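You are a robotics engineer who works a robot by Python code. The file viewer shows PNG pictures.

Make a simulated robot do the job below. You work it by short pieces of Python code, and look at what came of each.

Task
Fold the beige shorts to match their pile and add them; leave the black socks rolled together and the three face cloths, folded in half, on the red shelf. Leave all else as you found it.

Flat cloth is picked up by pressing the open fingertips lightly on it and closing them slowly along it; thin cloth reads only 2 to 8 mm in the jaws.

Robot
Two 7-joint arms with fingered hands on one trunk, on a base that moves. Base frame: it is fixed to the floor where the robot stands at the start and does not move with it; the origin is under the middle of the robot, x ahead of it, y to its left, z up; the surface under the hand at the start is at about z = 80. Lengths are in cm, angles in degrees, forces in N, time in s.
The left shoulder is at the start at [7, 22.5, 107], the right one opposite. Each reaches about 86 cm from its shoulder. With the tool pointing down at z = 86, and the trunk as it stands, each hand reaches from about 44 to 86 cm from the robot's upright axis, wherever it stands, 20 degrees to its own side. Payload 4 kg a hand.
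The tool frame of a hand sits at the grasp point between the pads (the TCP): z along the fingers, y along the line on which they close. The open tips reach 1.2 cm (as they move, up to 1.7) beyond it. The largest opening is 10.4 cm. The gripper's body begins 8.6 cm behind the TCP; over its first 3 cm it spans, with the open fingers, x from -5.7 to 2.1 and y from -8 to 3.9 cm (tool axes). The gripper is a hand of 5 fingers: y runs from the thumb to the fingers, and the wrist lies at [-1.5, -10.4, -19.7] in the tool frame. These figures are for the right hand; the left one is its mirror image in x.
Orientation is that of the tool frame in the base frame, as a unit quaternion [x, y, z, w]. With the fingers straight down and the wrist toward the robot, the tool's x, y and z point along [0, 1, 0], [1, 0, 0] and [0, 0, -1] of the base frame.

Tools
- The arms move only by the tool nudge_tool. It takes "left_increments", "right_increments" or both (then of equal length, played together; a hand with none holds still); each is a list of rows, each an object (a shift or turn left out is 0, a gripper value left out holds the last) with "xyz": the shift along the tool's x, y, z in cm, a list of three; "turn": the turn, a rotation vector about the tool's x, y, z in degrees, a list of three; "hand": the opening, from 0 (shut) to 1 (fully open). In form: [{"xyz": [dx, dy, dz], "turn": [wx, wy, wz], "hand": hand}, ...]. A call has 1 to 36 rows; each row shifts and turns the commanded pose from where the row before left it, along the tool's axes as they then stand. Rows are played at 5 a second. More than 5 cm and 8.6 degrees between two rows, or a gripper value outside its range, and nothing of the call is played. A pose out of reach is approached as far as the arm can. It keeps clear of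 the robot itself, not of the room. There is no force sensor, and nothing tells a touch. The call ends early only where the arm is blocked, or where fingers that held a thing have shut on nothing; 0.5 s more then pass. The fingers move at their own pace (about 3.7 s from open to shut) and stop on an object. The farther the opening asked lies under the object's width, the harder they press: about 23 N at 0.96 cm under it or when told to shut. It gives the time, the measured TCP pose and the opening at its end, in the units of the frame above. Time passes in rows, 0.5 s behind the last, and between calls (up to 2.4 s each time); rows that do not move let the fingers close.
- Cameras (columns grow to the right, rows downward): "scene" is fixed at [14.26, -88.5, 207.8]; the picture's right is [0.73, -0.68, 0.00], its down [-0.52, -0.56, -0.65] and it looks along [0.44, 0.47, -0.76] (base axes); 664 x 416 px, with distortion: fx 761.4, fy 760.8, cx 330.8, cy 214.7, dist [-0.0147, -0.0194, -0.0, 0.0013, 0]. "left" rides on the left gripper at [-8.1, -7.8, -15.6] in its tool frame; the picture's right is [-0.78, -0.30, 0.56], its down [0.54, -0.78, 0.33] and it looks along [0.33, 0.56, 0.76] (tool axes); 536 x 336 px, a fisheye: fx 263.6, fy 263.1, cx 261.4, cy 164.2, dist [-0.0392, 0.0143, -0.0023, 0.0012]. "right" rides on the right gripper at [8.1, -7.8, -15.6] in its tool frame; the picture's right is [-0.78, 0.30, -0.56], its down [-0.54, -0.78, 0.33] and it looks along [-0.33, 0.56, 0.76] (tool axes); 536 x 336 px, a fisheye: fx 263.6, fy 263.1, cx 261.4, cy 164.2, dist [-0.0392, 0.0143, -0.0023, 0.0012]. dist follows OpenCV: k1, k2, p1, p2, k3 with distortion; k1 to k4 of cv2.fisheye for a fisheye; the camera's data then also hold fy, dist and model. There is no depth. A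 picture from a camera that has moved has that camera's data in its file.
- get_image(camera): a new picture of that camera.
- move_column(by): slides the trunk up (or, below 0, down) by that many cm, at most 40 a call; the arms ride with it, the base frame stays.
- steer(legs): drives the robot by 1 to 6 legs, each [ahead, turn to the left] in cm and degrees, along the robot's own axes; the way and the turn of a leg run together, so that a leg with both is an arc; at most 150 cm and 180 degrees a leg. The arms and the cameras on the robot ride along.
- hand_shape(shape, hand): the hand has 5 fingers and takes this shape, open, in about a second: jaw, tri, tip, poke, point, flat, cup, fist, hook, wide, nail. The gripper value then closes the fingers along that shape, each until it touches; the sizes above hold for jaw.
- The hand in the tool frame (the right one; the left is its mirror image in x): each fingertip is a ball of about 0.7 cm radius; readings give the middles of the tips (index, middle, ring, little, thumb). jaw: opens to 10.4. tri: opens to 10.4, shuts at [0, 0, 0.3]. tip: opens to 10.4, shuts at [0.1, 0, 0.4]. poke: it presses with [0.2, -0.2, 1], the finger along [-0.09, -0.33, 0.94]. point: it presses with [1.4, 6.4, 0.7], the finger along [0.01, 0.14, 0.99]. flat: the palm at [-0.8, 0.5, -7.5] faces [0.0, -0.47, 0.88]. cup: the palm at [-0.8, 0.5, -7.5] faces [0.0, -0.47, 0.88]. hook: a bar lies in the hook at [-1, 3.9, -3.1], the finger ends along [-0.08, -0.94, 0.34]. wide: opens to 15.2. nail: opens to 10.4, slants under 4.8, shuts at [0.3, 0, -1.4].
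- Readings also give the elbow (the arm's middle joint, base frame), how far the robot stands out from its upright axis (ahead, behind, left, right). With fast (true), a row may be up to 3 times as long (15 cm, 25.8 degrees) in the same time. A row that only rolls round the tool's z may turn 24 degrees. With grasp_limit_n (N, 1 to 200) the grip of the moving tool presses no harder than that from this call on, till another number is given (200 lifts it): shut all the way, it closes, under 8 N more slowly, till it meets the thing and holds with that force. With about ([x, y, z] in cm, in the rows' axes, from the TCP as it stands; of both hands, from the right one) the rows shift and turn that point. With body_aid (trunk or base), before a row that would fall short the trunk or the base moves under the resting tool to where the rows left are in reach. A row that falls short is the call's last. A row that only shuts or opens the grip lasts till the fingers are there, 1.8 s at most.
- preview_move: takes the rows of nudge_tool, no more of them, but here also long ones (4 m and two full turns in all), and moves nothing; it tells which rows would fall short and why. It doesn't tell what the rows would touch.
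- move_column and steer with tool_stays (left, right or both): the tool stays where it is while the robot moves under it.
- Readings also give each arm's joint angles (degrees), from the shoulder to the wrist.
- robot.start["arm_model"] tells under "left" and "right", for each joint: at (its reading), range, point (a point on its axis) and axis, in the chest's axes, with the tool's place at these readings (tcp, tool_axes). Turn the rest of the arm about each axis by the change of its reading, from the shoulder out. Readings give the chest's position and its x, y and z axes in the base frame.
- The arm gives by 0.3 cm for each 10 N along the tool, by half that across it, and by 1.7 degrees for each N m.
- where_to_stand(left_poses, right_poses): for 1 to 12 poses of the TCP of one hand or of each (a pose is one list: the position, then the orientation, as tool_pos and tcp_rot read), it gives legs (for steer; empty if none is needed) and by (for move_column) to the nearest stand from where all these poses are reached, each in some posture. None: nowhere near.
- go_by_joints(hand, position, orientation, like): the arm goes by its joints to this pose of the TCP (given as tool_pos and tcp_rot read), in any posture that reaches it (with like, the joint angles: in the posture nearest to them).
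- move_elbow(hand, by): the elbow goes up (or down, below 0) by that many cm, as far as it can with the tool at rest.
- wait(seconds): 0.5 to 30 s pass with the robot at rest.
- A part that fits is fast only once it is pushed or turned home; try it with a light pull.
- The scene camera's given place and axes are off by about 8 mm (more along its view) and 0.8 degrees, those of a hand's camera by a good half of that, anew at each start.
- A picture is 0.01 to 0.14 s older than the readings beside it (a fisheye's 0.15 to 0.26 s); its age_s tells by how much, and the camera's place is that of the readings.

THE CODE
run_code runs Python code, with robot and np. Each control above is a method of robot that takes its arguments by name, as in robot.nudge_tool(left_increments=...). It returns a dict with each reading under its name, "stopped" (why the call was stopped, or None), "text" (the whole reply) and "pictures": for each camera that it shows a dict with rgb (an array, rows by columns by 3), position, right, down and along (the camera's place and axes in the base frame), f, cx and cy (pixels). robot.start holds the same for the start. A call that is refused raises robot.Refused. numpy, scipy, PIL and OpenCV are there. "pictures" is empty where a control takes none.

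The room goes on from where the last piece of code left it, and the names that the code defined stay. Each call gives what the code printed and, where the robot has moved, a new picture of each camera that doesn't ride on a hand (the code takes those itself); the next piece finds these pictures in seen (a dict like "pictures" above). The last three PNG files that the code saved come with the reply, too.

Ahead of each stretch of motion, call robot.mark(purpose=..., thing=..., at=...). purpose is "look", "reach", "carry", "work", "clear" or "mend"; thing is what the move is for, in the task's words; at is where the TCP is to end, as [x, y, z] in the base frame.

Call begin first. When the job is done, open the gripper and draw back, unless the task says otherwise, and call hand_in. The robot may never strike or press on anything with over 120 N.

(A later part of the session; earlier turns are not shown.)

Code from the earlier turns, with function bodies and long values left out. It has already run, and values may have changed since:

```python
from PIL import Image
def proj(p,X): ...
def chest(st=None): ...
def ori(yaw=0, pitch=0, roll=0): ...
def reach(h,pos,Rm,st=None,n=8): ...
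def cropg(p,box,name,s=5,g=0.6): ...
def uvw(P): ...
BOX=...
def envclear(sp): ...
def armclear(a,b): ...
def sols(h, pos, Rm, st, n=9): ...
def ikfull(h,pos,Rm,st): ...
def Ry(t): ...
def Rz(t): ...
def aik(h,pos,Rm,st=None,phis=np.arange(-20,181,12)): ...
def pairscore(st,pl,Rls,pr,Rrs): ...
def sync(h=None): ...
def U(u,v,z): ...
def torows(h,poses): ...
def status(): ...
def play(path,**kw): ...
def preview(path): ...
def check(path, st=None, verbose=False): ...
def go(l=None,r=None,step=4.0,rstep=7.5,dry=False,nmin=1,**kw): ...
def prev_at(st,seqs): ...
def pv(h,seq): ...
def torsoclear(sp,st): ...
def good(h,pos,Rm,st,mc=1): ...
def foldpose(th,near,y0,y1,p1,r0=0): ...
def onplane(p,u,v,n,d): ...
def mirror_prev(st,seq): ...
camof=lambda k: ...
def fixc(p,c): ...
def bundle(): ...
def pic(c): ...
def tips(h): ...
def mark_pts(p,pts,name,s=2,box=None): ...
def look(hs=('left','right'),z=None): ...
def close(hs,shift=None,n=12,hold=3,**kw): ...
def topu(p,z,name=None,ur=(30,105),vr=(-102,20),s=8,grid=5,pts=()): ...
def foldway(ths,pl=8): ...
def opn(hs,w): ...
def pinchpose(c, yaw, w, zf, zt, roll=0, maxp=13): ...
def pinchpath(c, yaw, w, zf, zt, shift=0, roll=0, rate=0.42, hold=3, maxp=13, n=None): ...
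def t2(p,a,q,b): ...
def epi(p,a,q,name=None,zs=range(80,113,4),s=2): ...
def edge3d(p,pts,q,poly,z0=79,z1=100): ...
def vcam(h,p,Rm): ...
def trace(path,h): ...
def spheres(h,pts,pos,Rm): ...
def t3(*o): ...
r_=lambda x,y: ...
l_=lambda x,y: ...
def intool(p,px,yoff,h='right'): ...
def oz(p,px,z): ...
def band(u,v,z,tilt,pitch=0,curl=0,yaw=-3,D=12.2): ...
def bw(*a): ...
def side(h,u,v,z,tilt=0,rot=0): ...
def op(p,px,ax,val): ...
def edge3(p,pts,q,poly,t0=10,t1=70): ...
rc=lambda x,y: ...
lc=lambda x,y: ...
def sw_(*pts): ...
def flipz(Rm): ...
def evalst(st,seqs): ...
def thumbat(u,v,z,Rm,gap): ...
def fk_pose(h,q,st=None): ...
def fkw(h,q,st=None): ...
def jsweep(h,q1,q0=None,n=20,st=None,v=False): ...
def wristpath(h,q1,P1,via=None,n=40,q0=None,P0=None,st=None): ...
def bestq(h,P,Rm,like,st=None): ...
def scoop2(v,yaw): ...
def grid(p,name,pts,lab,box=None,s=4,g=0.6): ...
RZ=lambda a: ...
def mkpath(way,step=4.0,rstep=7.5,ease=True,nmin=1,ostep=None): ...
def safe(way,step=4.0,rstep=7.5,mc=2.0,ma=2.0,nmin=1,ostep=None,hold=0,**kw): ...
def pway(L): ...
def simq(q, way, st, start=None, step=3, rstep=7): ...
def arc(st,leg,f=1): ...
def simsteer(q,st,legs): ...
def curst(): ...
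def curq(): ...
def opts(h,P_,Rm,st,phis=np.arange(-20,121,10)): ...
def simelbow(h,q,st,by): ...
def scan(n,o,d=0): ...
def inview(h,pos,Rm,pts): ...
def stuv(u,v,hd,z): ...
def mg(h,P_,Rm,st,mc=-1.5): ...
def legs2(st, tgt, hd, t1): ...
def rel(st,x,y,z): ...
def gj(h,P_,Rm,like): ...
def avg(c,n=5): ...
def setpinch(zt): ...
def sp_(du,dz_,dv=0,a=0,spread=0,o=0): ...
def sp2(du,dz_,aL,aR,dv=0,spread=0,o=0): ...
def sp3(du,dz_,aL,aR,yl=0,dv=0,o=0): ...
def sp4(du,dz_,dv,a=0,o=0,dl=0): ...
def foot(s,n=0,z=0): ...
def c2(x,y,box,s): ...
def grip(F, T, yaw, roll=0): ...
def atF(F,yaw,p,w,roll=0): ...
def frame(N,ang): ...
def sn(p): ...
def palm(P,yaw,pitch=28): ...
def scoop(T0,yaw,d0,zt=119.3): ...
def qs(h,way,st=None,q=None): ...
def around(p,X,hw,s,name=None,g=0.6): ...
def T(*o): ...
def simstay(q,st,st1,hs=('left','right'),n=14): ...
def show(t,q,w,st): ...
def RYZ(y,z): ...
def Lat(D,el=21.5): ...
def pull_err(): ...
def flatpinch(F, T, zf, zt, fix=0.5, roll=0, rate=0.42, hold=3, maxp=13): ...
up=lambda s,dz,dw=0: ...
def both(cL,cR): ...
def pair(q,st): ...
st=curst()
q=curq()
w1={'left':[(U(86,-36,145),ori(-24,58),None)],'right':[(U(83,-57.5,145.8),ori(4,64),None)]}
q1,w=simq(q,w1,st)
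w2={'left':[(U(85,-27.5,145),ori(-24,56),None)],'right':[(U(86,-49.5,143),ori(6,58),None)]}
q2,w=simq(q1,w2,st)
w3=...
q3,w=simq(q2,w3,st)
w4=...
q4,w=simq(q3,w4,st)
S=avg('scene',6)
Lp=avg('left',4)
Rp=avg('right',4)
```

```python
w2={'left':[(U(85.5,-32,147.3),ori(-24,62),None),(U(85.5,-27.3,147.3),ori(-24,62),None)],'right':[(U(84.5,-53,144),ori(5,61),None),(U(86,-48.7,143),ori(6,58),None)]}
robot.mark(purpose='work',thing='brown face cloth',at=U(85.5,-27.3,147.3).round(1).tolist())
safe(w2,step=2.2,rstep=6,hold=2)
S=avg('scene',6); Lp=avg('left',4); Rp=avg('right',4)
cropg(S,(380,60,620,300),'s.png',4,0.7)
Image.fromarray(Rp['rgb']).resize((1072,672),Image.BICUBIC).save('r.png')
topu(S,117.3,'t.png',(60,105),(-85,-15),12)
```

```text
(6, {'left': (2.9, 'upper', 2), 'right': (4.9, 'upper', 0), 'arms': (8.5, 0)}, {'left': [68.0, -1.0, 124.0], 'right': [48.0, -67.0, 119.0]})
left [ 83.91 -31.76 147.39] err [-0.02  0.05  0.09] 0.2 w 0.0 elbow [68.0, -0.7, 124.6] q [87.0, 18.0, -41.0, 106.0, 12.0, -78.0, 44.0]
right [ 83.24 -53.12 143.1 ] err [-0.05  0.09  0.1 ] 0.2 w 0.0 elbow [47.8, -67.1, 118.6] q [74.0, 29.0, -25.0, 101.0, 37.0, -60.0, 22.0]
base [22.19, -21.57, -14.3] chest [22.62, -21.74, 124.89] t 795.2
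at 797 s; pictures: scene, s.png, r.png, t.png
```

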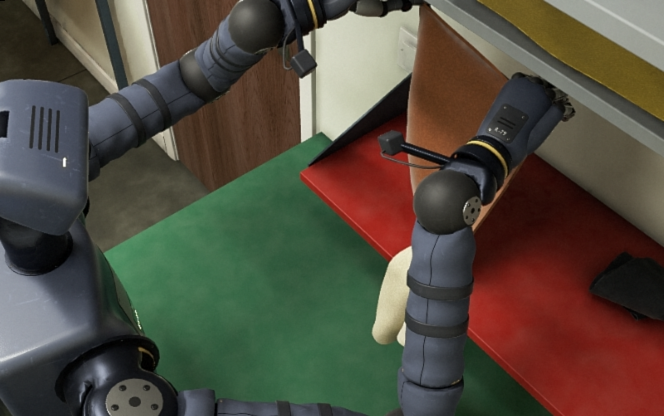

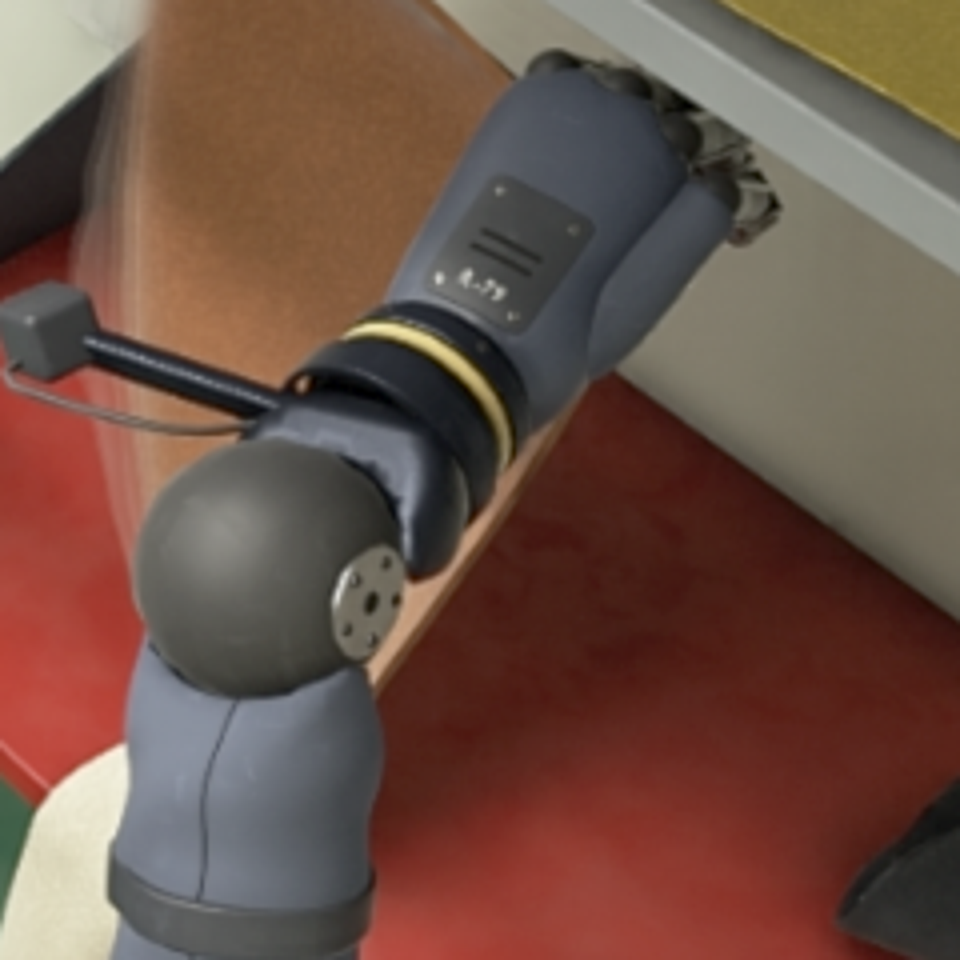

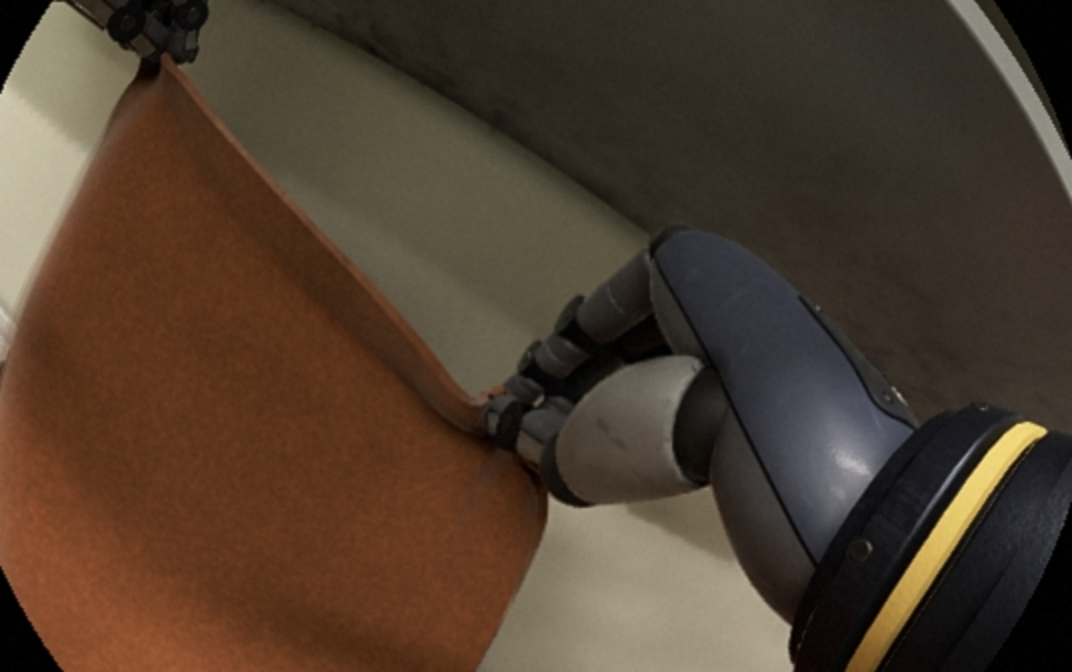

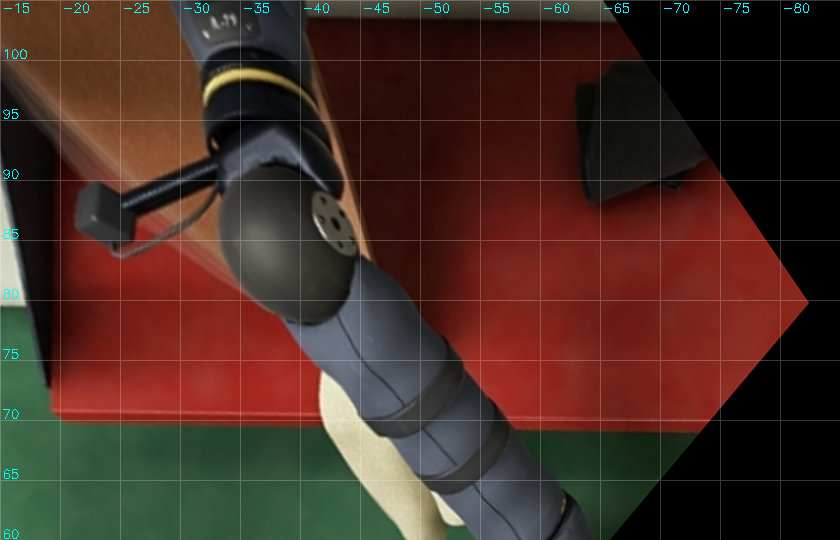

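```python
S=avg('scene',6); Lp=avg('left',4); Rp=avg('right',4)
cropg(S,(340,60,600,380),'s.png',3,0.7)
Image.fromarray(Lp['rgb']).resize((1072,672),Image.BICUBIC).save('l.png')
Image.fromarray(Rp['rgb']).resize((1072,672),Image.BICUBIC).save('r.png')
```

```text
at 799 s; pictures: s.png, l.png, r.png
```

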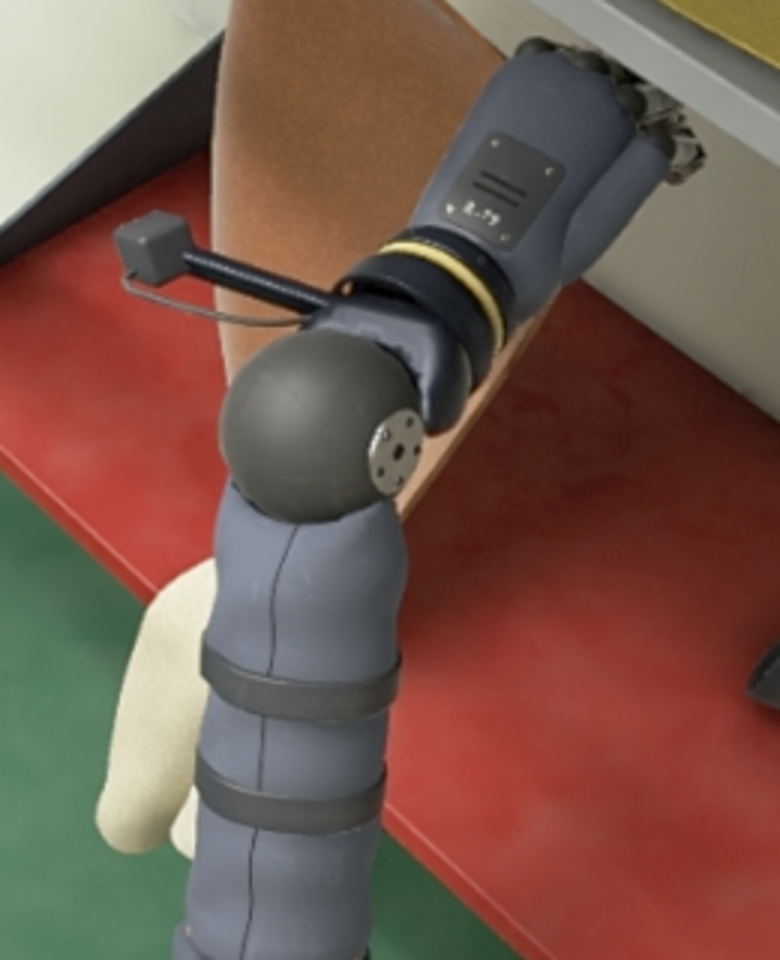

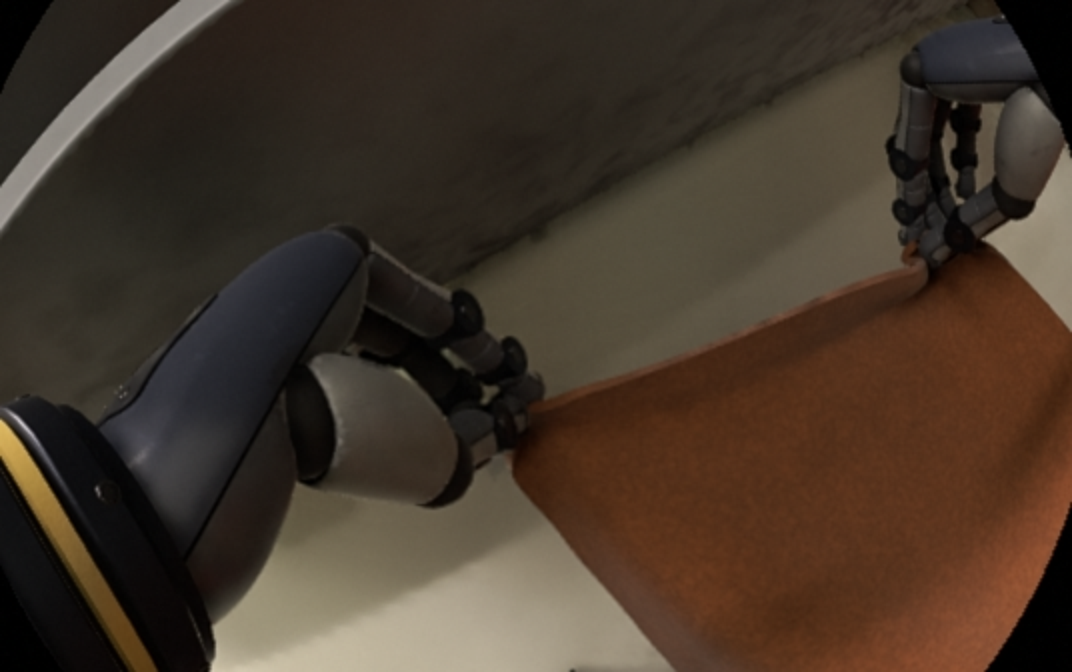

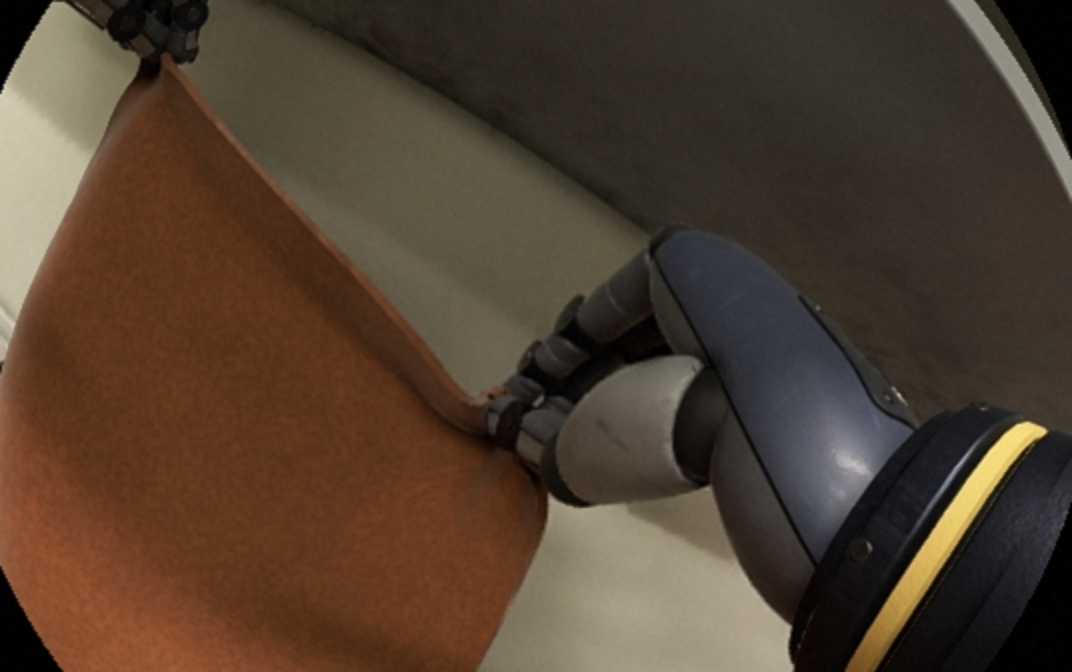

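```python
st=curst(); q=curq()
wa={'left':[(U(93,-35.5,146.5),ori(-24,60),None)],'right':[(U(97,-56.5,145.5),ori(4,62),None)]}
q1,w=simq(q,wa,st); show('a',q1,w,st)
robot.mark(purpose='work',thing='brown face cloth',at=U(97,-56.5,145.5).round(1).tolist())
safe(wa,step=1.8,rstep=6,hold=3)
S=avg('scene',6); Lp=avg('left',4); Rp=avg('right',4)
cropg(S,(360,60,620,360),'s.png',3,0.7)
Image.fromarray(Lp['rgb']).resize((1072,672),Image.BICUBIC).save('l.png')
topu(S,117.3,'t.png',(55,105),(-85,-15),12)
```

```text
a {'l': ([90, 6, -46, 80, 7, -64, 45], [67, -4, 126]), 'r': ([84, 24, -27, 65, 47, -39, 0], [53, -62, 123])} {'left': (2.8, 'upper', 0), 'left_lim': (29, 5), 'right': (4.7, 'upper', 5), 'right_lim': (46, 0), 'arms': (8.8, 4)}
(9, {'left': (3.0, 'upper', 0), 'right': (4.7, 'upper', 8), 'arms': (8.8, 5)}, {'left': [68.0, -7.0, 126.0], 'right': [50.0, -65.0, 123.0]})
left [ 90.98 -40.33 146.6 ] err [0.   0.07 0.1 ] 0.3 w 0.0 elbow [67.5, -7.4, 126.2] q [90.0, 7.0, -46.0, 82.0, 6.0, -65.0, 45.0]
right [ 93.81 -61.56 145.56] err [-0.05  0.02  0.06] 0.2 w 0.0 elbow [50.2, -65.1, 123.1] q [83.0, 24.0, -27.0, 67.0, 46.0, -40.0, 1.0]
base [22.19, -21.57, -14.3] chest [22.63, -21.78, 125.14] t 801.1
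at 802 s; pictures: scene, s.png, l.png, t.png
```

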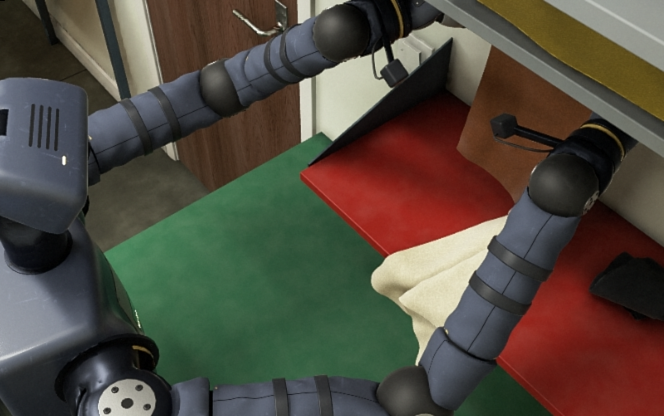

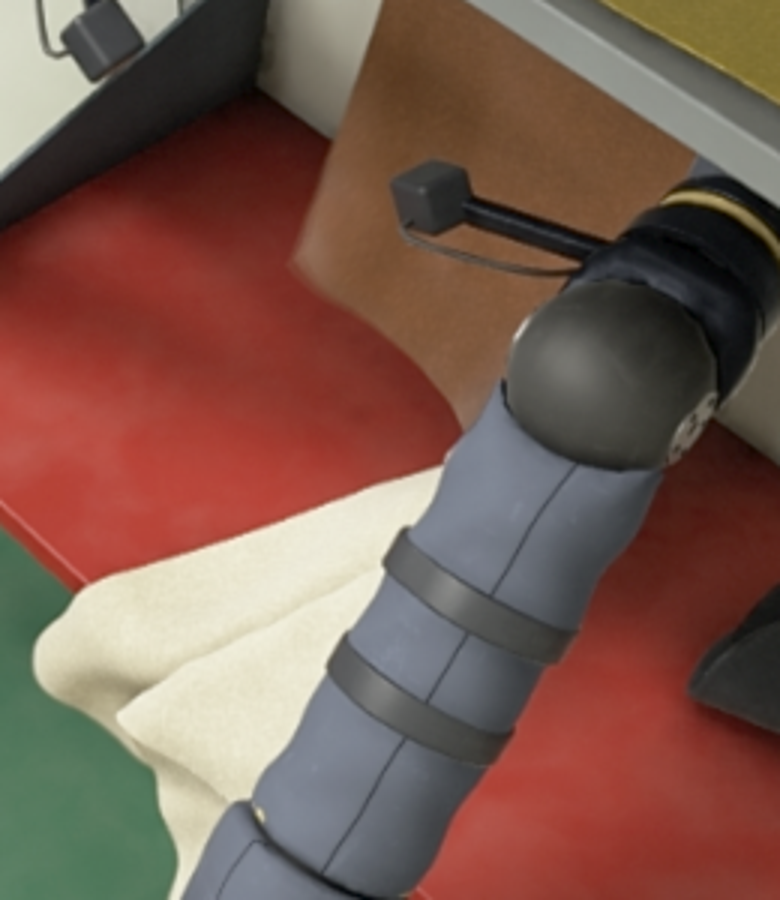

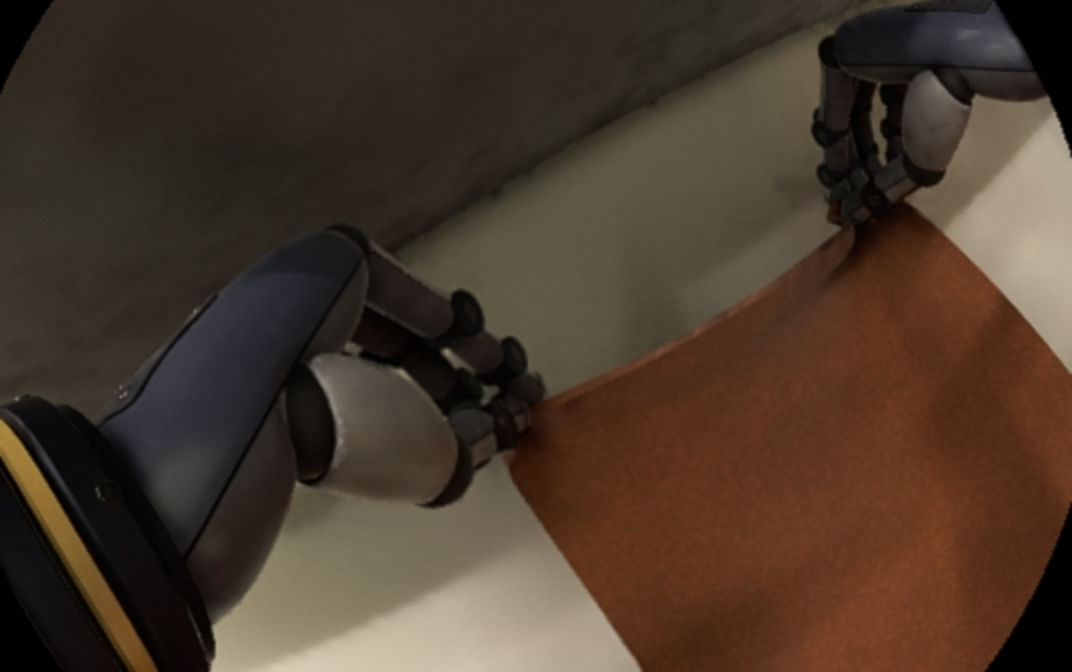

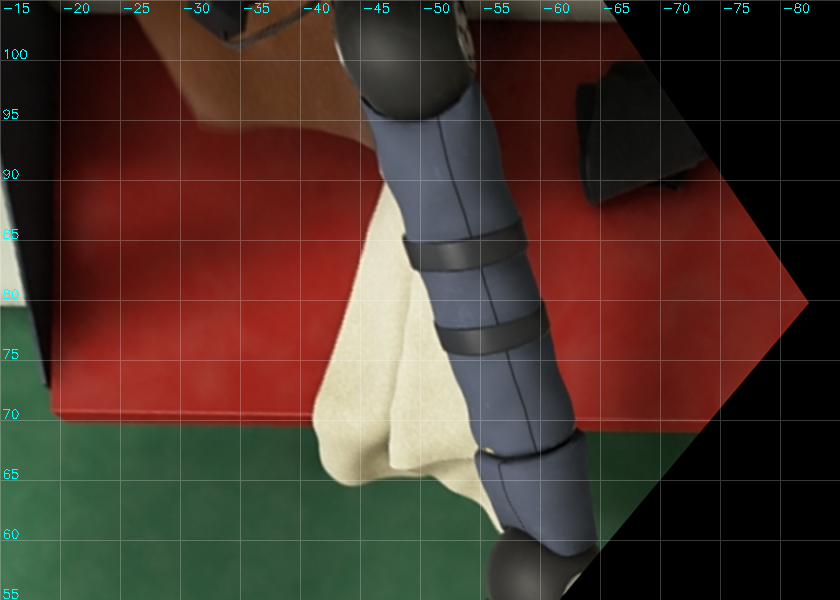

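```python
st=curst(); q=curq()
wb={'left':[(U(92.5,-38,146.5),ori(-24,60),None),(U(89,-29,146.3),ori(-24,60),None)],'right':[(U(100,-55.3,137.5),ori(6,56),None),(U(98.3,-46,137),ori(10,54),None)]}
q1,w=simq(q,wb,st); show('b',q1,w,st)
robot.mark(purpose='work',thing='brown face cloth',at=U(89,-29,146.3).round(1).tolist())
safe(wb,step=1.8,rstep=6,hold=4)
S=avg('scene',6); Lp=avg('left',4); Rp=avg('right',4)
cropg(S,(360,60,620,360),'s.png',3,0.7)
Image.fromarray(Rp['rgb']).resize((1072,672),Image.BICUBIC).save('r.png')
topu(S,117.3,'t.png',(55,105),(-85,-15),12)
```

```text
b {'l': ([86, 16, -42, 97, 11, -72, 43], [68, 2, 125]), 'r': ([77, 18, -31, 72, 41, -43, 7], [55, -59, 120])} {'left': (3.5, 'upper', 0), 'left_lim': (26, 2), 'right': (4.4, 'back', 3), 'right_lim': (41, 6), 'arms': (8.5, 0)}
(12, {'left': (3.6, 'upper', 0), 'right': (4.4, 'back', 5), 'arms': (8.4, 1)}, {'left': [68.0, -2.0, 124.0], 'right': [52.0, -62.0, 119.0]})
left [ 87.28 -33.63 146.36] err [-0.05  0.06  0.06] 0.3 w 0.0 elbow [68.0, -1.9, 124.5] q [87.0, 16.0, -42.0, 98.0, 12.0, -73.0, 43.0]
right [ 95.6  -51.07 137.07] err [-0.11  0.1   0.07] 0.1 w 0.0 elbow [51.7, -62.1, 119.4] q [77.0, 18.0, -32.0, 73.0, 41.0, -44.0, 8.0]
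base [22.19, -21.57, -14.3] chest [22.63, -21.76, 124.81] t 805.7
at 808 s; pictures: scene, s.png, r.png, t.png
```

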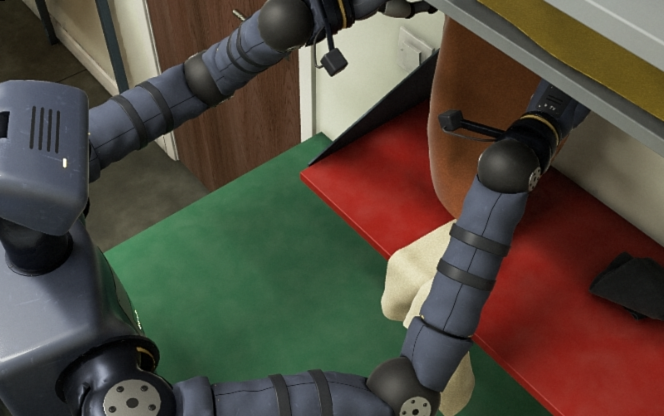

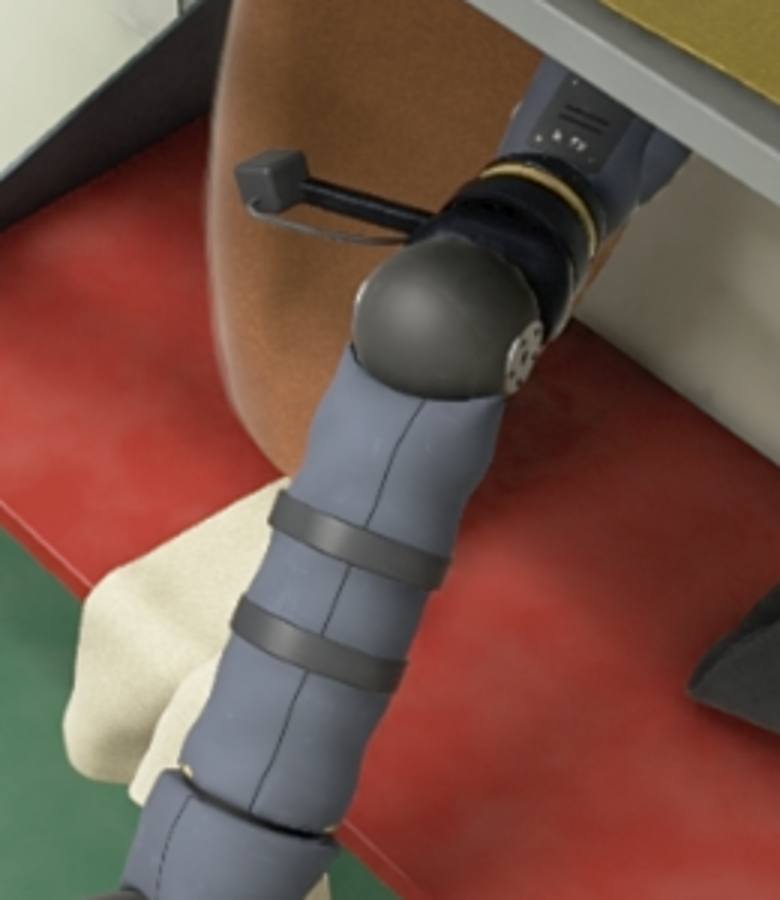

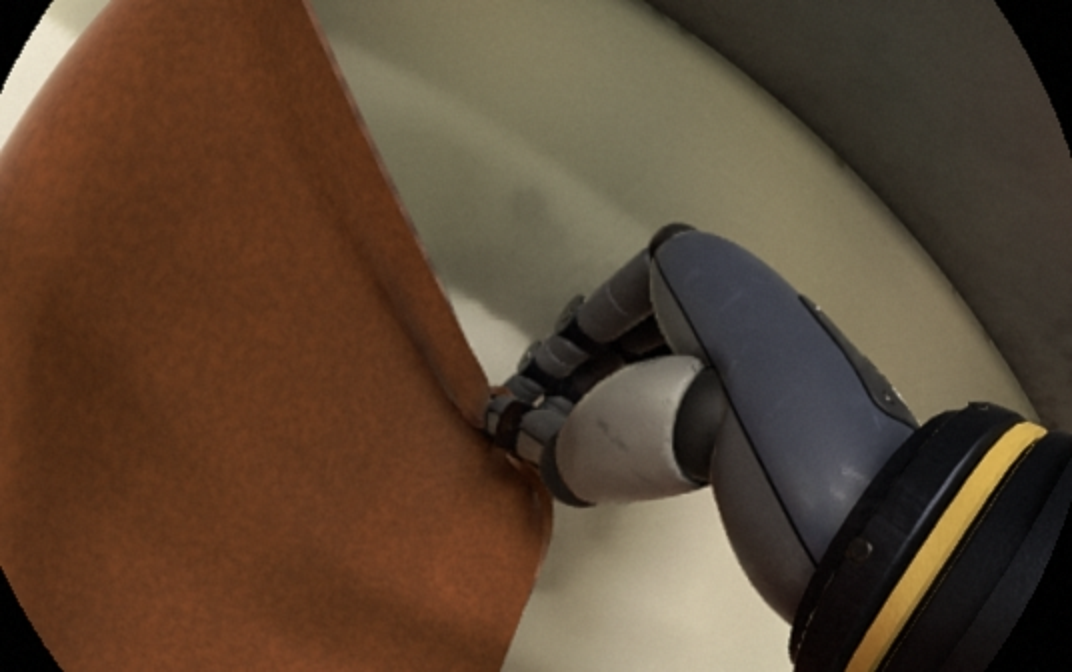

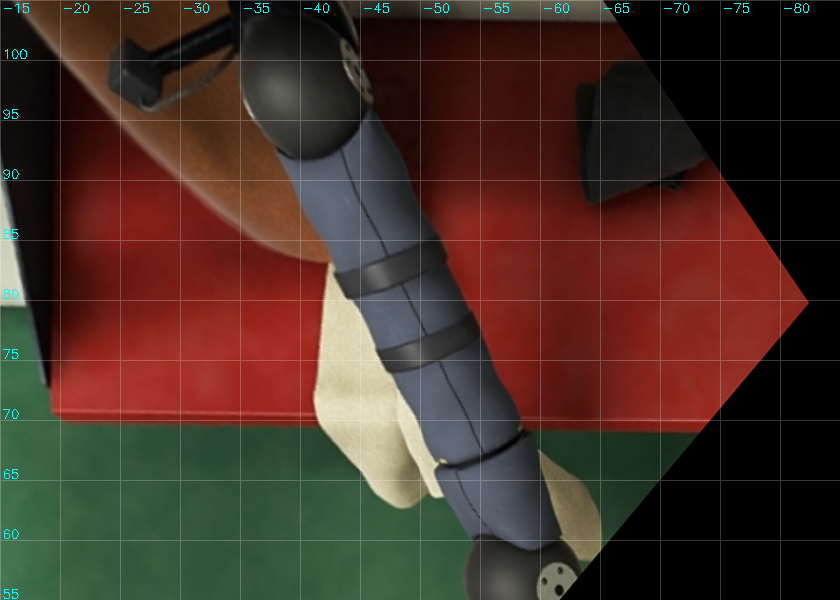

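```python
st=curst(); q=curq()
wc={'left':[(U(91,-32,146.3),ori(-24,60),None),(U(91,-38.5,146.3),ori(-24,60),None)],'right':[(U(99,-51.5,144),ori(6,60),None),(U(98.5,-58.5,145.7),ori(4,62),None)]}
q1,w=simq(q,wc,st); show('c',q1,w,st)
robot.mark(purpose='mend',thing='brown face cloth',at=U(98.5,-58.5,145.7).round(1).tolist())
safe(wc,step=1.8,rstep=6,hold=5)
S=avg('scene',6); Lp=avg('left',4); Rp=avg('right',4)
cropg(S,(360,60,620,360),'s.png',3,0.7)
Image.fromarray(Lp['rgb']).resize((1072,672),Image.BICUBIC).save('l.png')
topu(S,117.3,'t.png',(55,105),(-85,-15),12)
```

```text
c {'l': ([91, 3, -48, 80, 4, -67, 47], [67, -6, 127]), 'r': ([87, 23, -28, 57, 54, -36, -7], [54, -62, 125])} {'left': (3.7, 'upper', 0), 'left_lim': (26, 6), 'right': (4.5, 'upper', 6), 'right_lim': (41, 0), 'arms': (9.5, 6)}
(11, {'left': (3.8, 'upper', 0), 'right': (4.5, 'upper', 9), 'arms': (9.5, 9)}, {'left': [67.0, -10.0, 127.0], 'right': [50.0, -65.0, 125.0]})
left [ 88.81 -43.19 146.37] err [-0.01  0.1   0.07] 0.3 w 0.0 elbow [67.1, -9.5, 126.7] q [91.0, 3.0, -48.0, 82.0, 4.0, -68.0, 48.0]
right [ 95.16 -63.59 145.73] err [-0.09  0.07  0.03] 0.3 w 0.0 elbow [50.4, -64.9, 124.6] q [86.0, 24.0, -28.0, 60.0, 52.0, -37.0, -6.0]
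base [22.19, -21.57, -14.3] chest [22.63, -21.77, 125.0] t 810.9
at 812 s; pictures: scene, s.png, l.png, t.png
```

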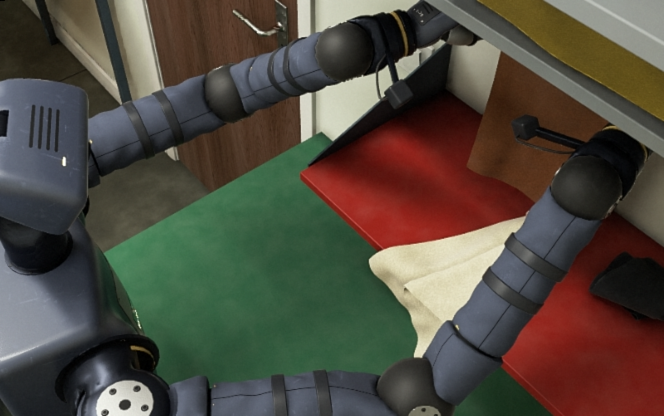

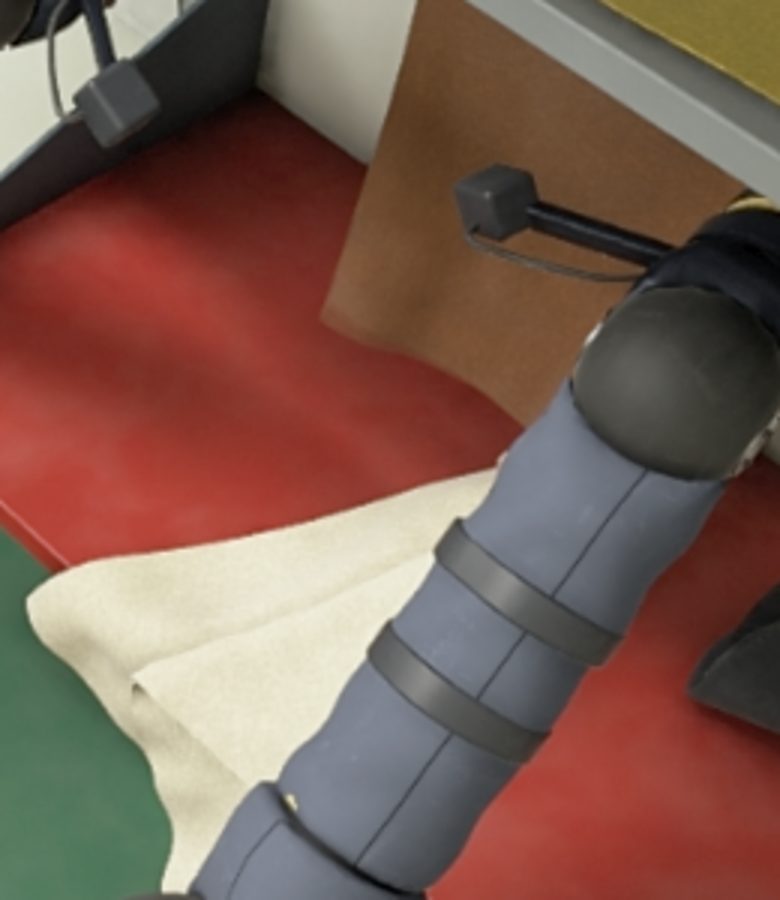

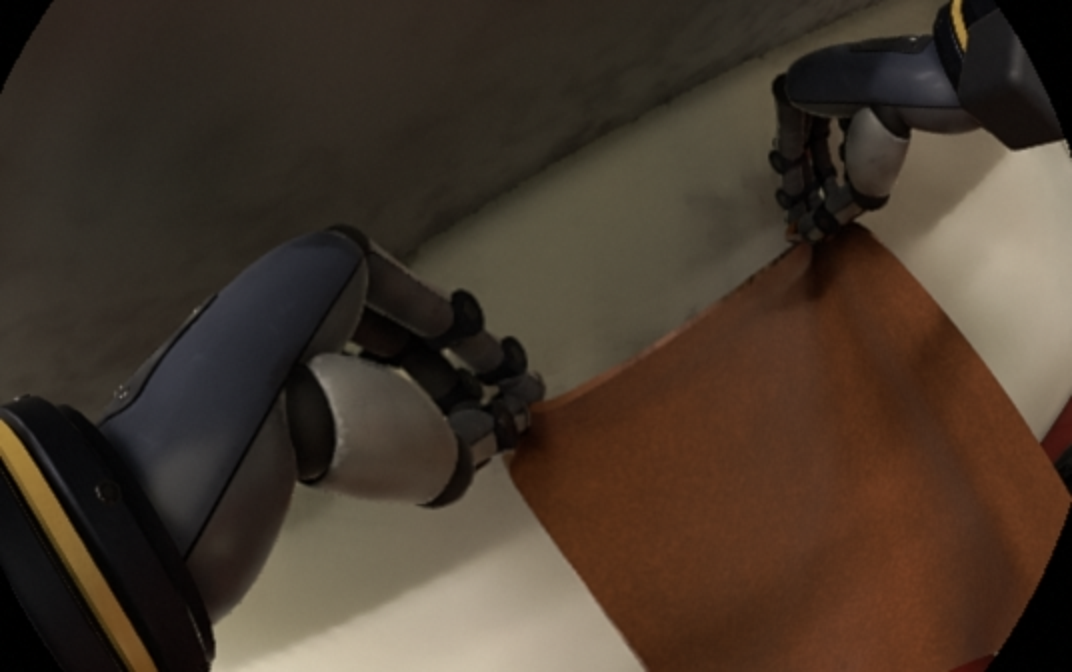

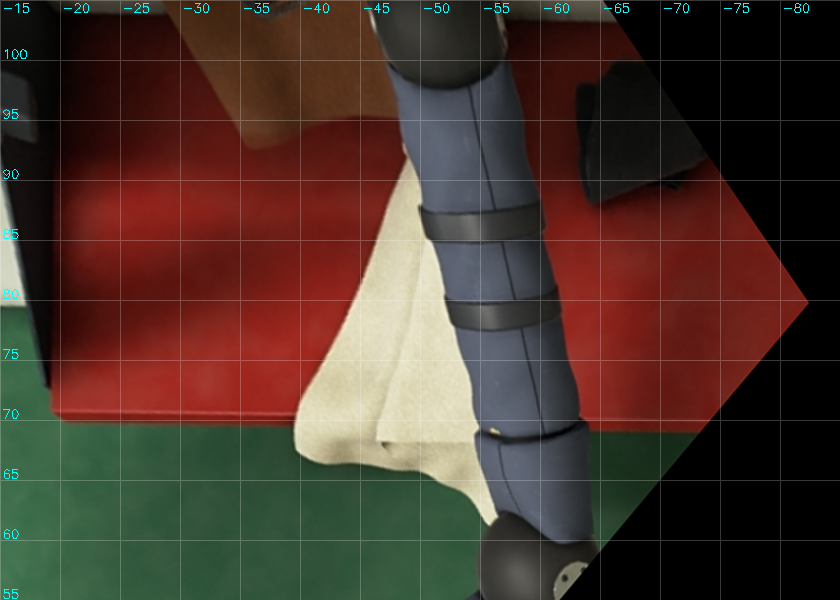

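```python
st=curst(); q=curq()
wd={'left':[(U(88.5,-37.3,145),ori(-23,58),None),(U(92.5,-35,139.5),ori(-22,54),None)],'right':[(U(99,-56,145.3),ori(5,61),None),(U(100,-55,140),ori(6,56),None)]}
q1,w=simq(q,wd,st); show('d',q1,w,st)
robot.mark(purpose='work',thing='brown face cloth',at=U(92.5,-35,139.5).round(1).tolist())
safe(wd,step=1.3,rstep=6,hold=2)
def shots():
    global S,Lp,Rp
    S=avg('scene',6); Lp=avg('left',4); Rp=avg('right',4)
shots()
Image.fromarray(Rp['rgb']).resize((1072,672),Image.BICUBIC).save('r.png')
Image.fromarray(Lp['rgb']).resize((1072,672),Image.BICUBIC).save('l.png')
topu(S,117.3,'t.png',(55,105),(-85,-15),12)
```

```text
d {'l': ([84, 8, -48, 87, 6, -70, 47], [67, -3, 123]), 'r': ([83, 21, -30, 59, 52, -39, -5], [54, -61, 123])} {'left': (4.1, 'upper', 0), 'left_lim': (27, 0), 'right': (4.4, 'back', 3), 'right_lim': (44, 1), 'arms': (9.1, 4)}
(10, {'left': (3.9, 'upper', 0), 'right': (4.4, 'back', 8), 'arms': (9.1, 9)}, {'left': [68.0, -6.0, 123.0], 'right': [51.0, -64.0, 123.0]})
left [ 90.47 -39.76 139.56] err [-0.04  0.11  0.06] 0.2 w 0.0 elbow [67.6, -6.3, 122.8] q [84.0, 9.0, -48.0, 88.0, 6.0, -71.0, 47.0]
right [ 96.85 -60.21 140.04] err [-0.08  0.03  0.04] 0.1 w 0.0 elbow [51.0, -63.8, 122.6] q [82.0, 22.0, -29.0, 61.0, 50.0, -40.0, -3.0]
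base [22.19, -21.57, -14.3] chest [22.61, -21.76, 124.98] t 814.1
at 815 s; pictures: scene, r.png, l.png, t.png
```

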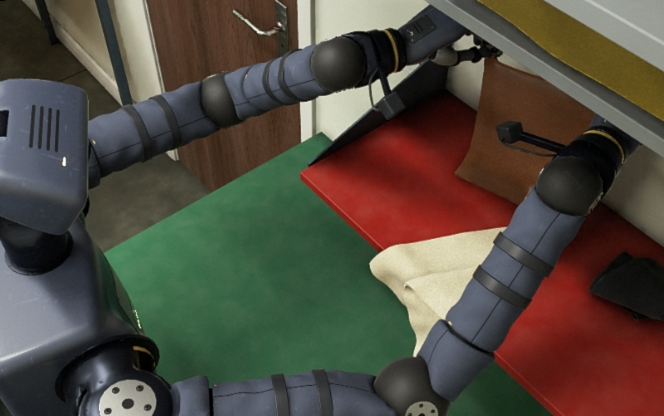

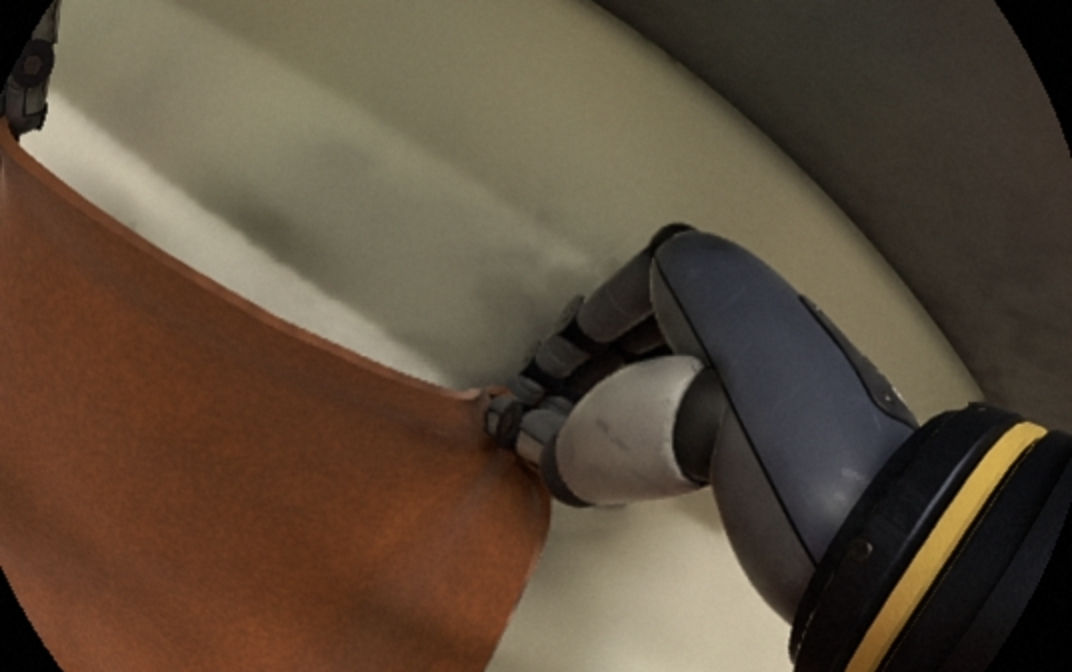

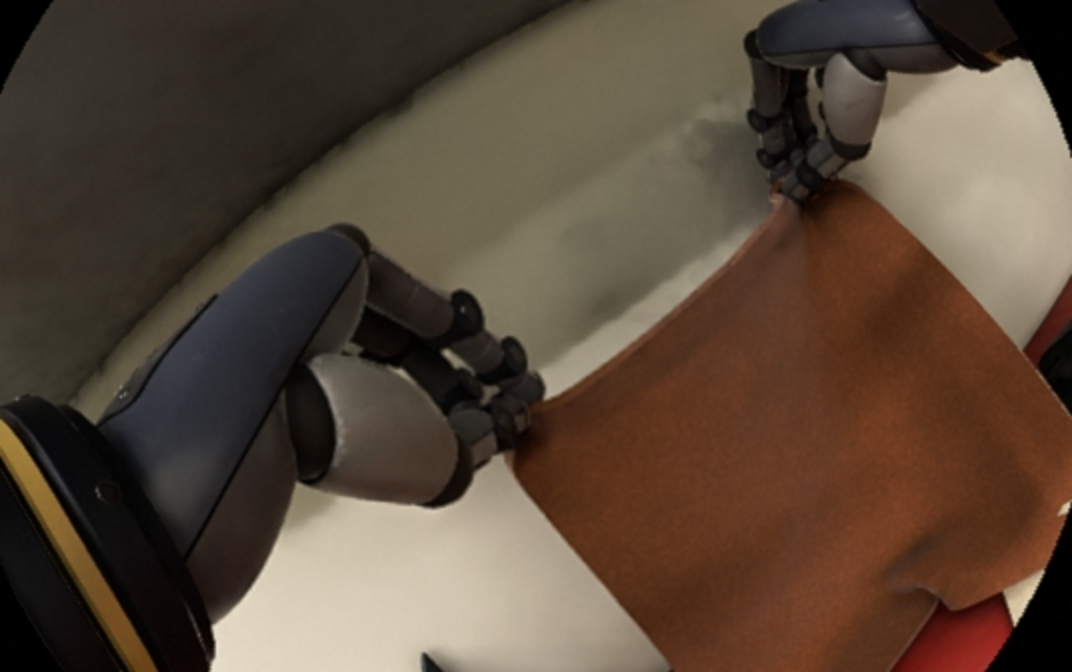

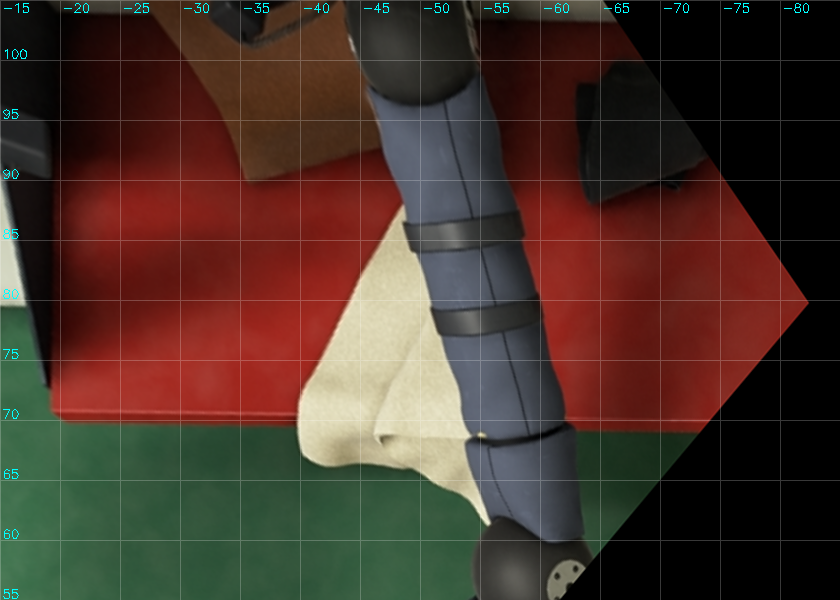

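```python
for px in [(890,672),(935,600),(950,610),(1005,592),(1040,570),(1065,510)]:
    print(px,op(Lp,px,2,117.5),op(Lp,px,2,119.5))
cropg(Lp,(416,216,536,336),'l.png',8,0.6)
topu(Lp,117.8,'t.png',(75,105),(-70,-25),20)
```

```text
(890, 672) [ 91.2 -42.6 117.5] [ 89.7 -42.1 119.5]
(935, 600) [ 92.8 -47.1 117.5] [ 91.3 -46.3 119.5]
(950, 610) [ 91.4 -47.1 117.5] [ 90.  -46.3 119.5]
(1005, 592) [ 89.3 -49.6 117.5] [ 88.  -48.5 119.5]
(1040, 570) [ 88.3 -51.6 117.5] [ 87.1 -50.4 119.5]
(1065, 510) [ 89.3 -55.6 117.5] [ 88.1 -54.1 119.5]
at 815 s; pictures: l.png, t.png
```

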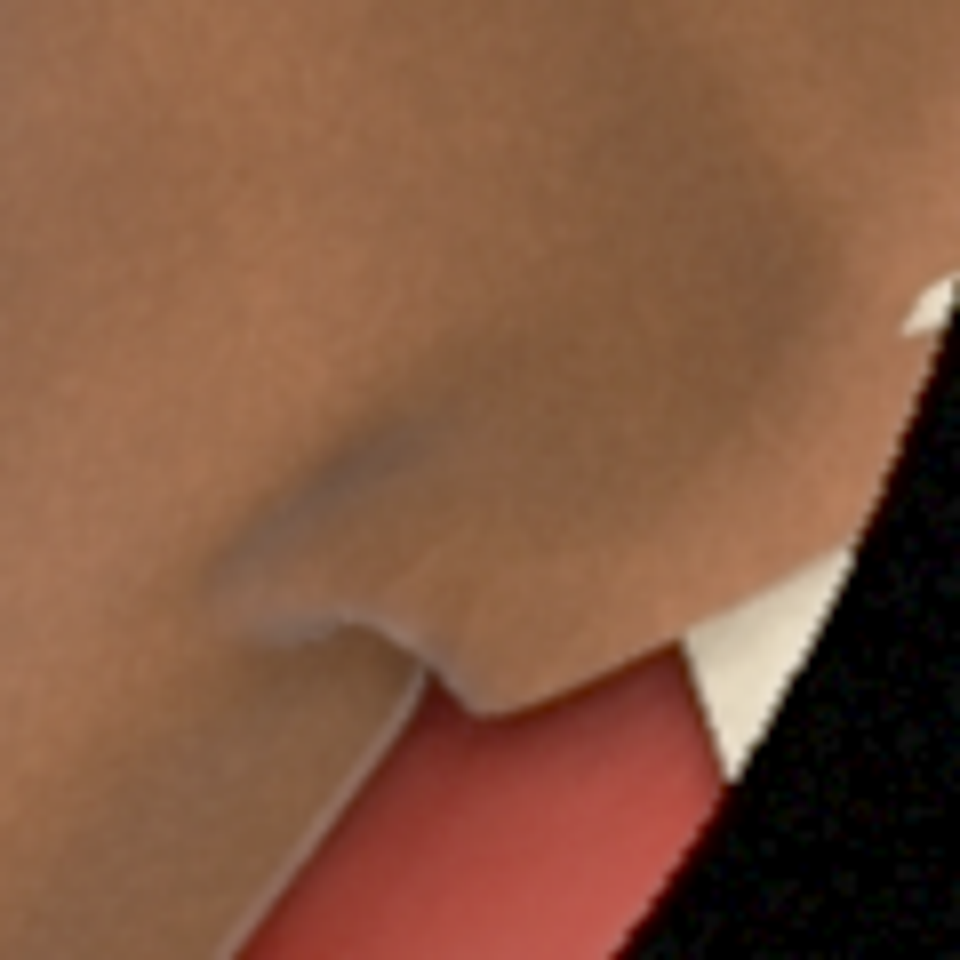

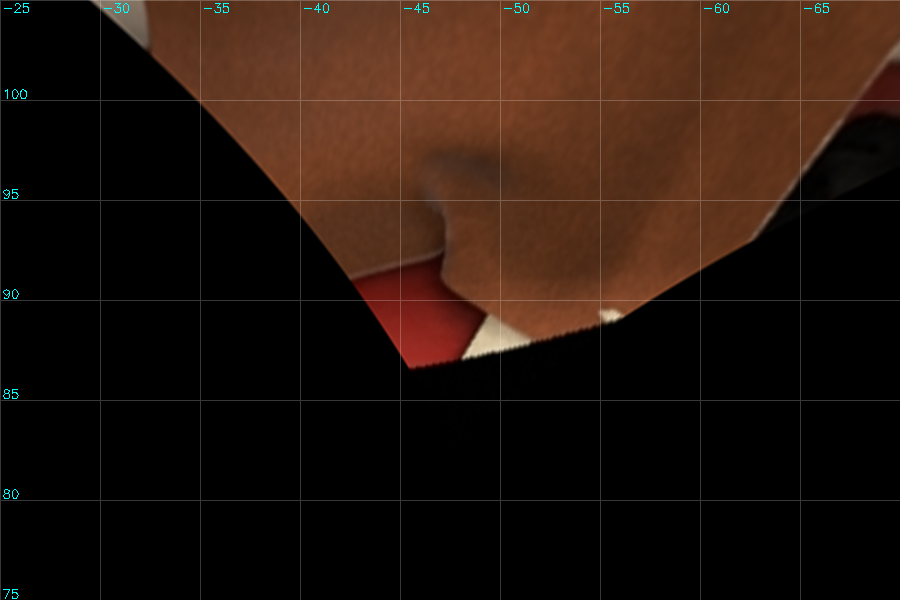

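```python
st=curst(); q=curq()
we={'left':[(U(95,-31.5,136),ori(-21,50),None),(U(96,-29,131),ori(-20,46),None)],'right':[(U(100.3,-52.5,135.5),ori(8,51),None),(U(99.5,-50.3,131),ori(10,46),None)]}
q1,w=simq(q,we,st); show('e',q1,w,st)
robot.mark(purpose='work',thing='brown face cloth',at=U(96,-29,131).round(1).tolist())
safe(we,step=1.4,rstep=5,hold=2)
shots()
Image.fromarray(Rp['rgb']).resize((1072,672),Image.BICUBIC).save('r.png')
Image.fromarray(Lp['rgb']).resize((1072,672),Image.BICUBIC).save('l.png')
topu(S,117.3,'t.png',(55,105),(-85,-15),12)
```

```text
e {'l': ([77, 17, -47, 90, 11, -69, 45], [67, 2, 119]), 'r': ([76, 21, -33, 65, 50, -45, -2], [54, -60, 119])} {'left': (7.2, 'back', 4), 'left_lim': (33, 0), 'right': (3.5, 'back', 2), 'right_lim': (43, 1), 'arms': (8.9, 4)}
(10, {'left': (7.2, 'back', 8), 'right': (3.5, 'back', 4), 'arms': (8.9, 8)}, {'left': [67.0, -1.0, 119.0], 'right': [51.0, -63.0, 119.0]})
left [ 94.34 -34.01 131.08] err [0.02 0.06 0.08] 0.2 w 0.0 elbow [67.4, -1.4, 118.7] q [76.0, 17.0, -47.0, 91.0, 11.0, -70.0, 46.0]
right [ 96.6  -55.43 131.03] err [-0.08  0.09  0.03] 0.3 w 0.0 elbow [50.8, -63.4, 119.0] q [76.0, 21.0, -32.0, 67.0, 50.0, -46.0, -0.0]
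base [22.19, -21.57, -14.3] chest [22.62, -21.78, 124.91] t 817.7
at 818 s; pictures: scene, r.png, l.png, t.png
```

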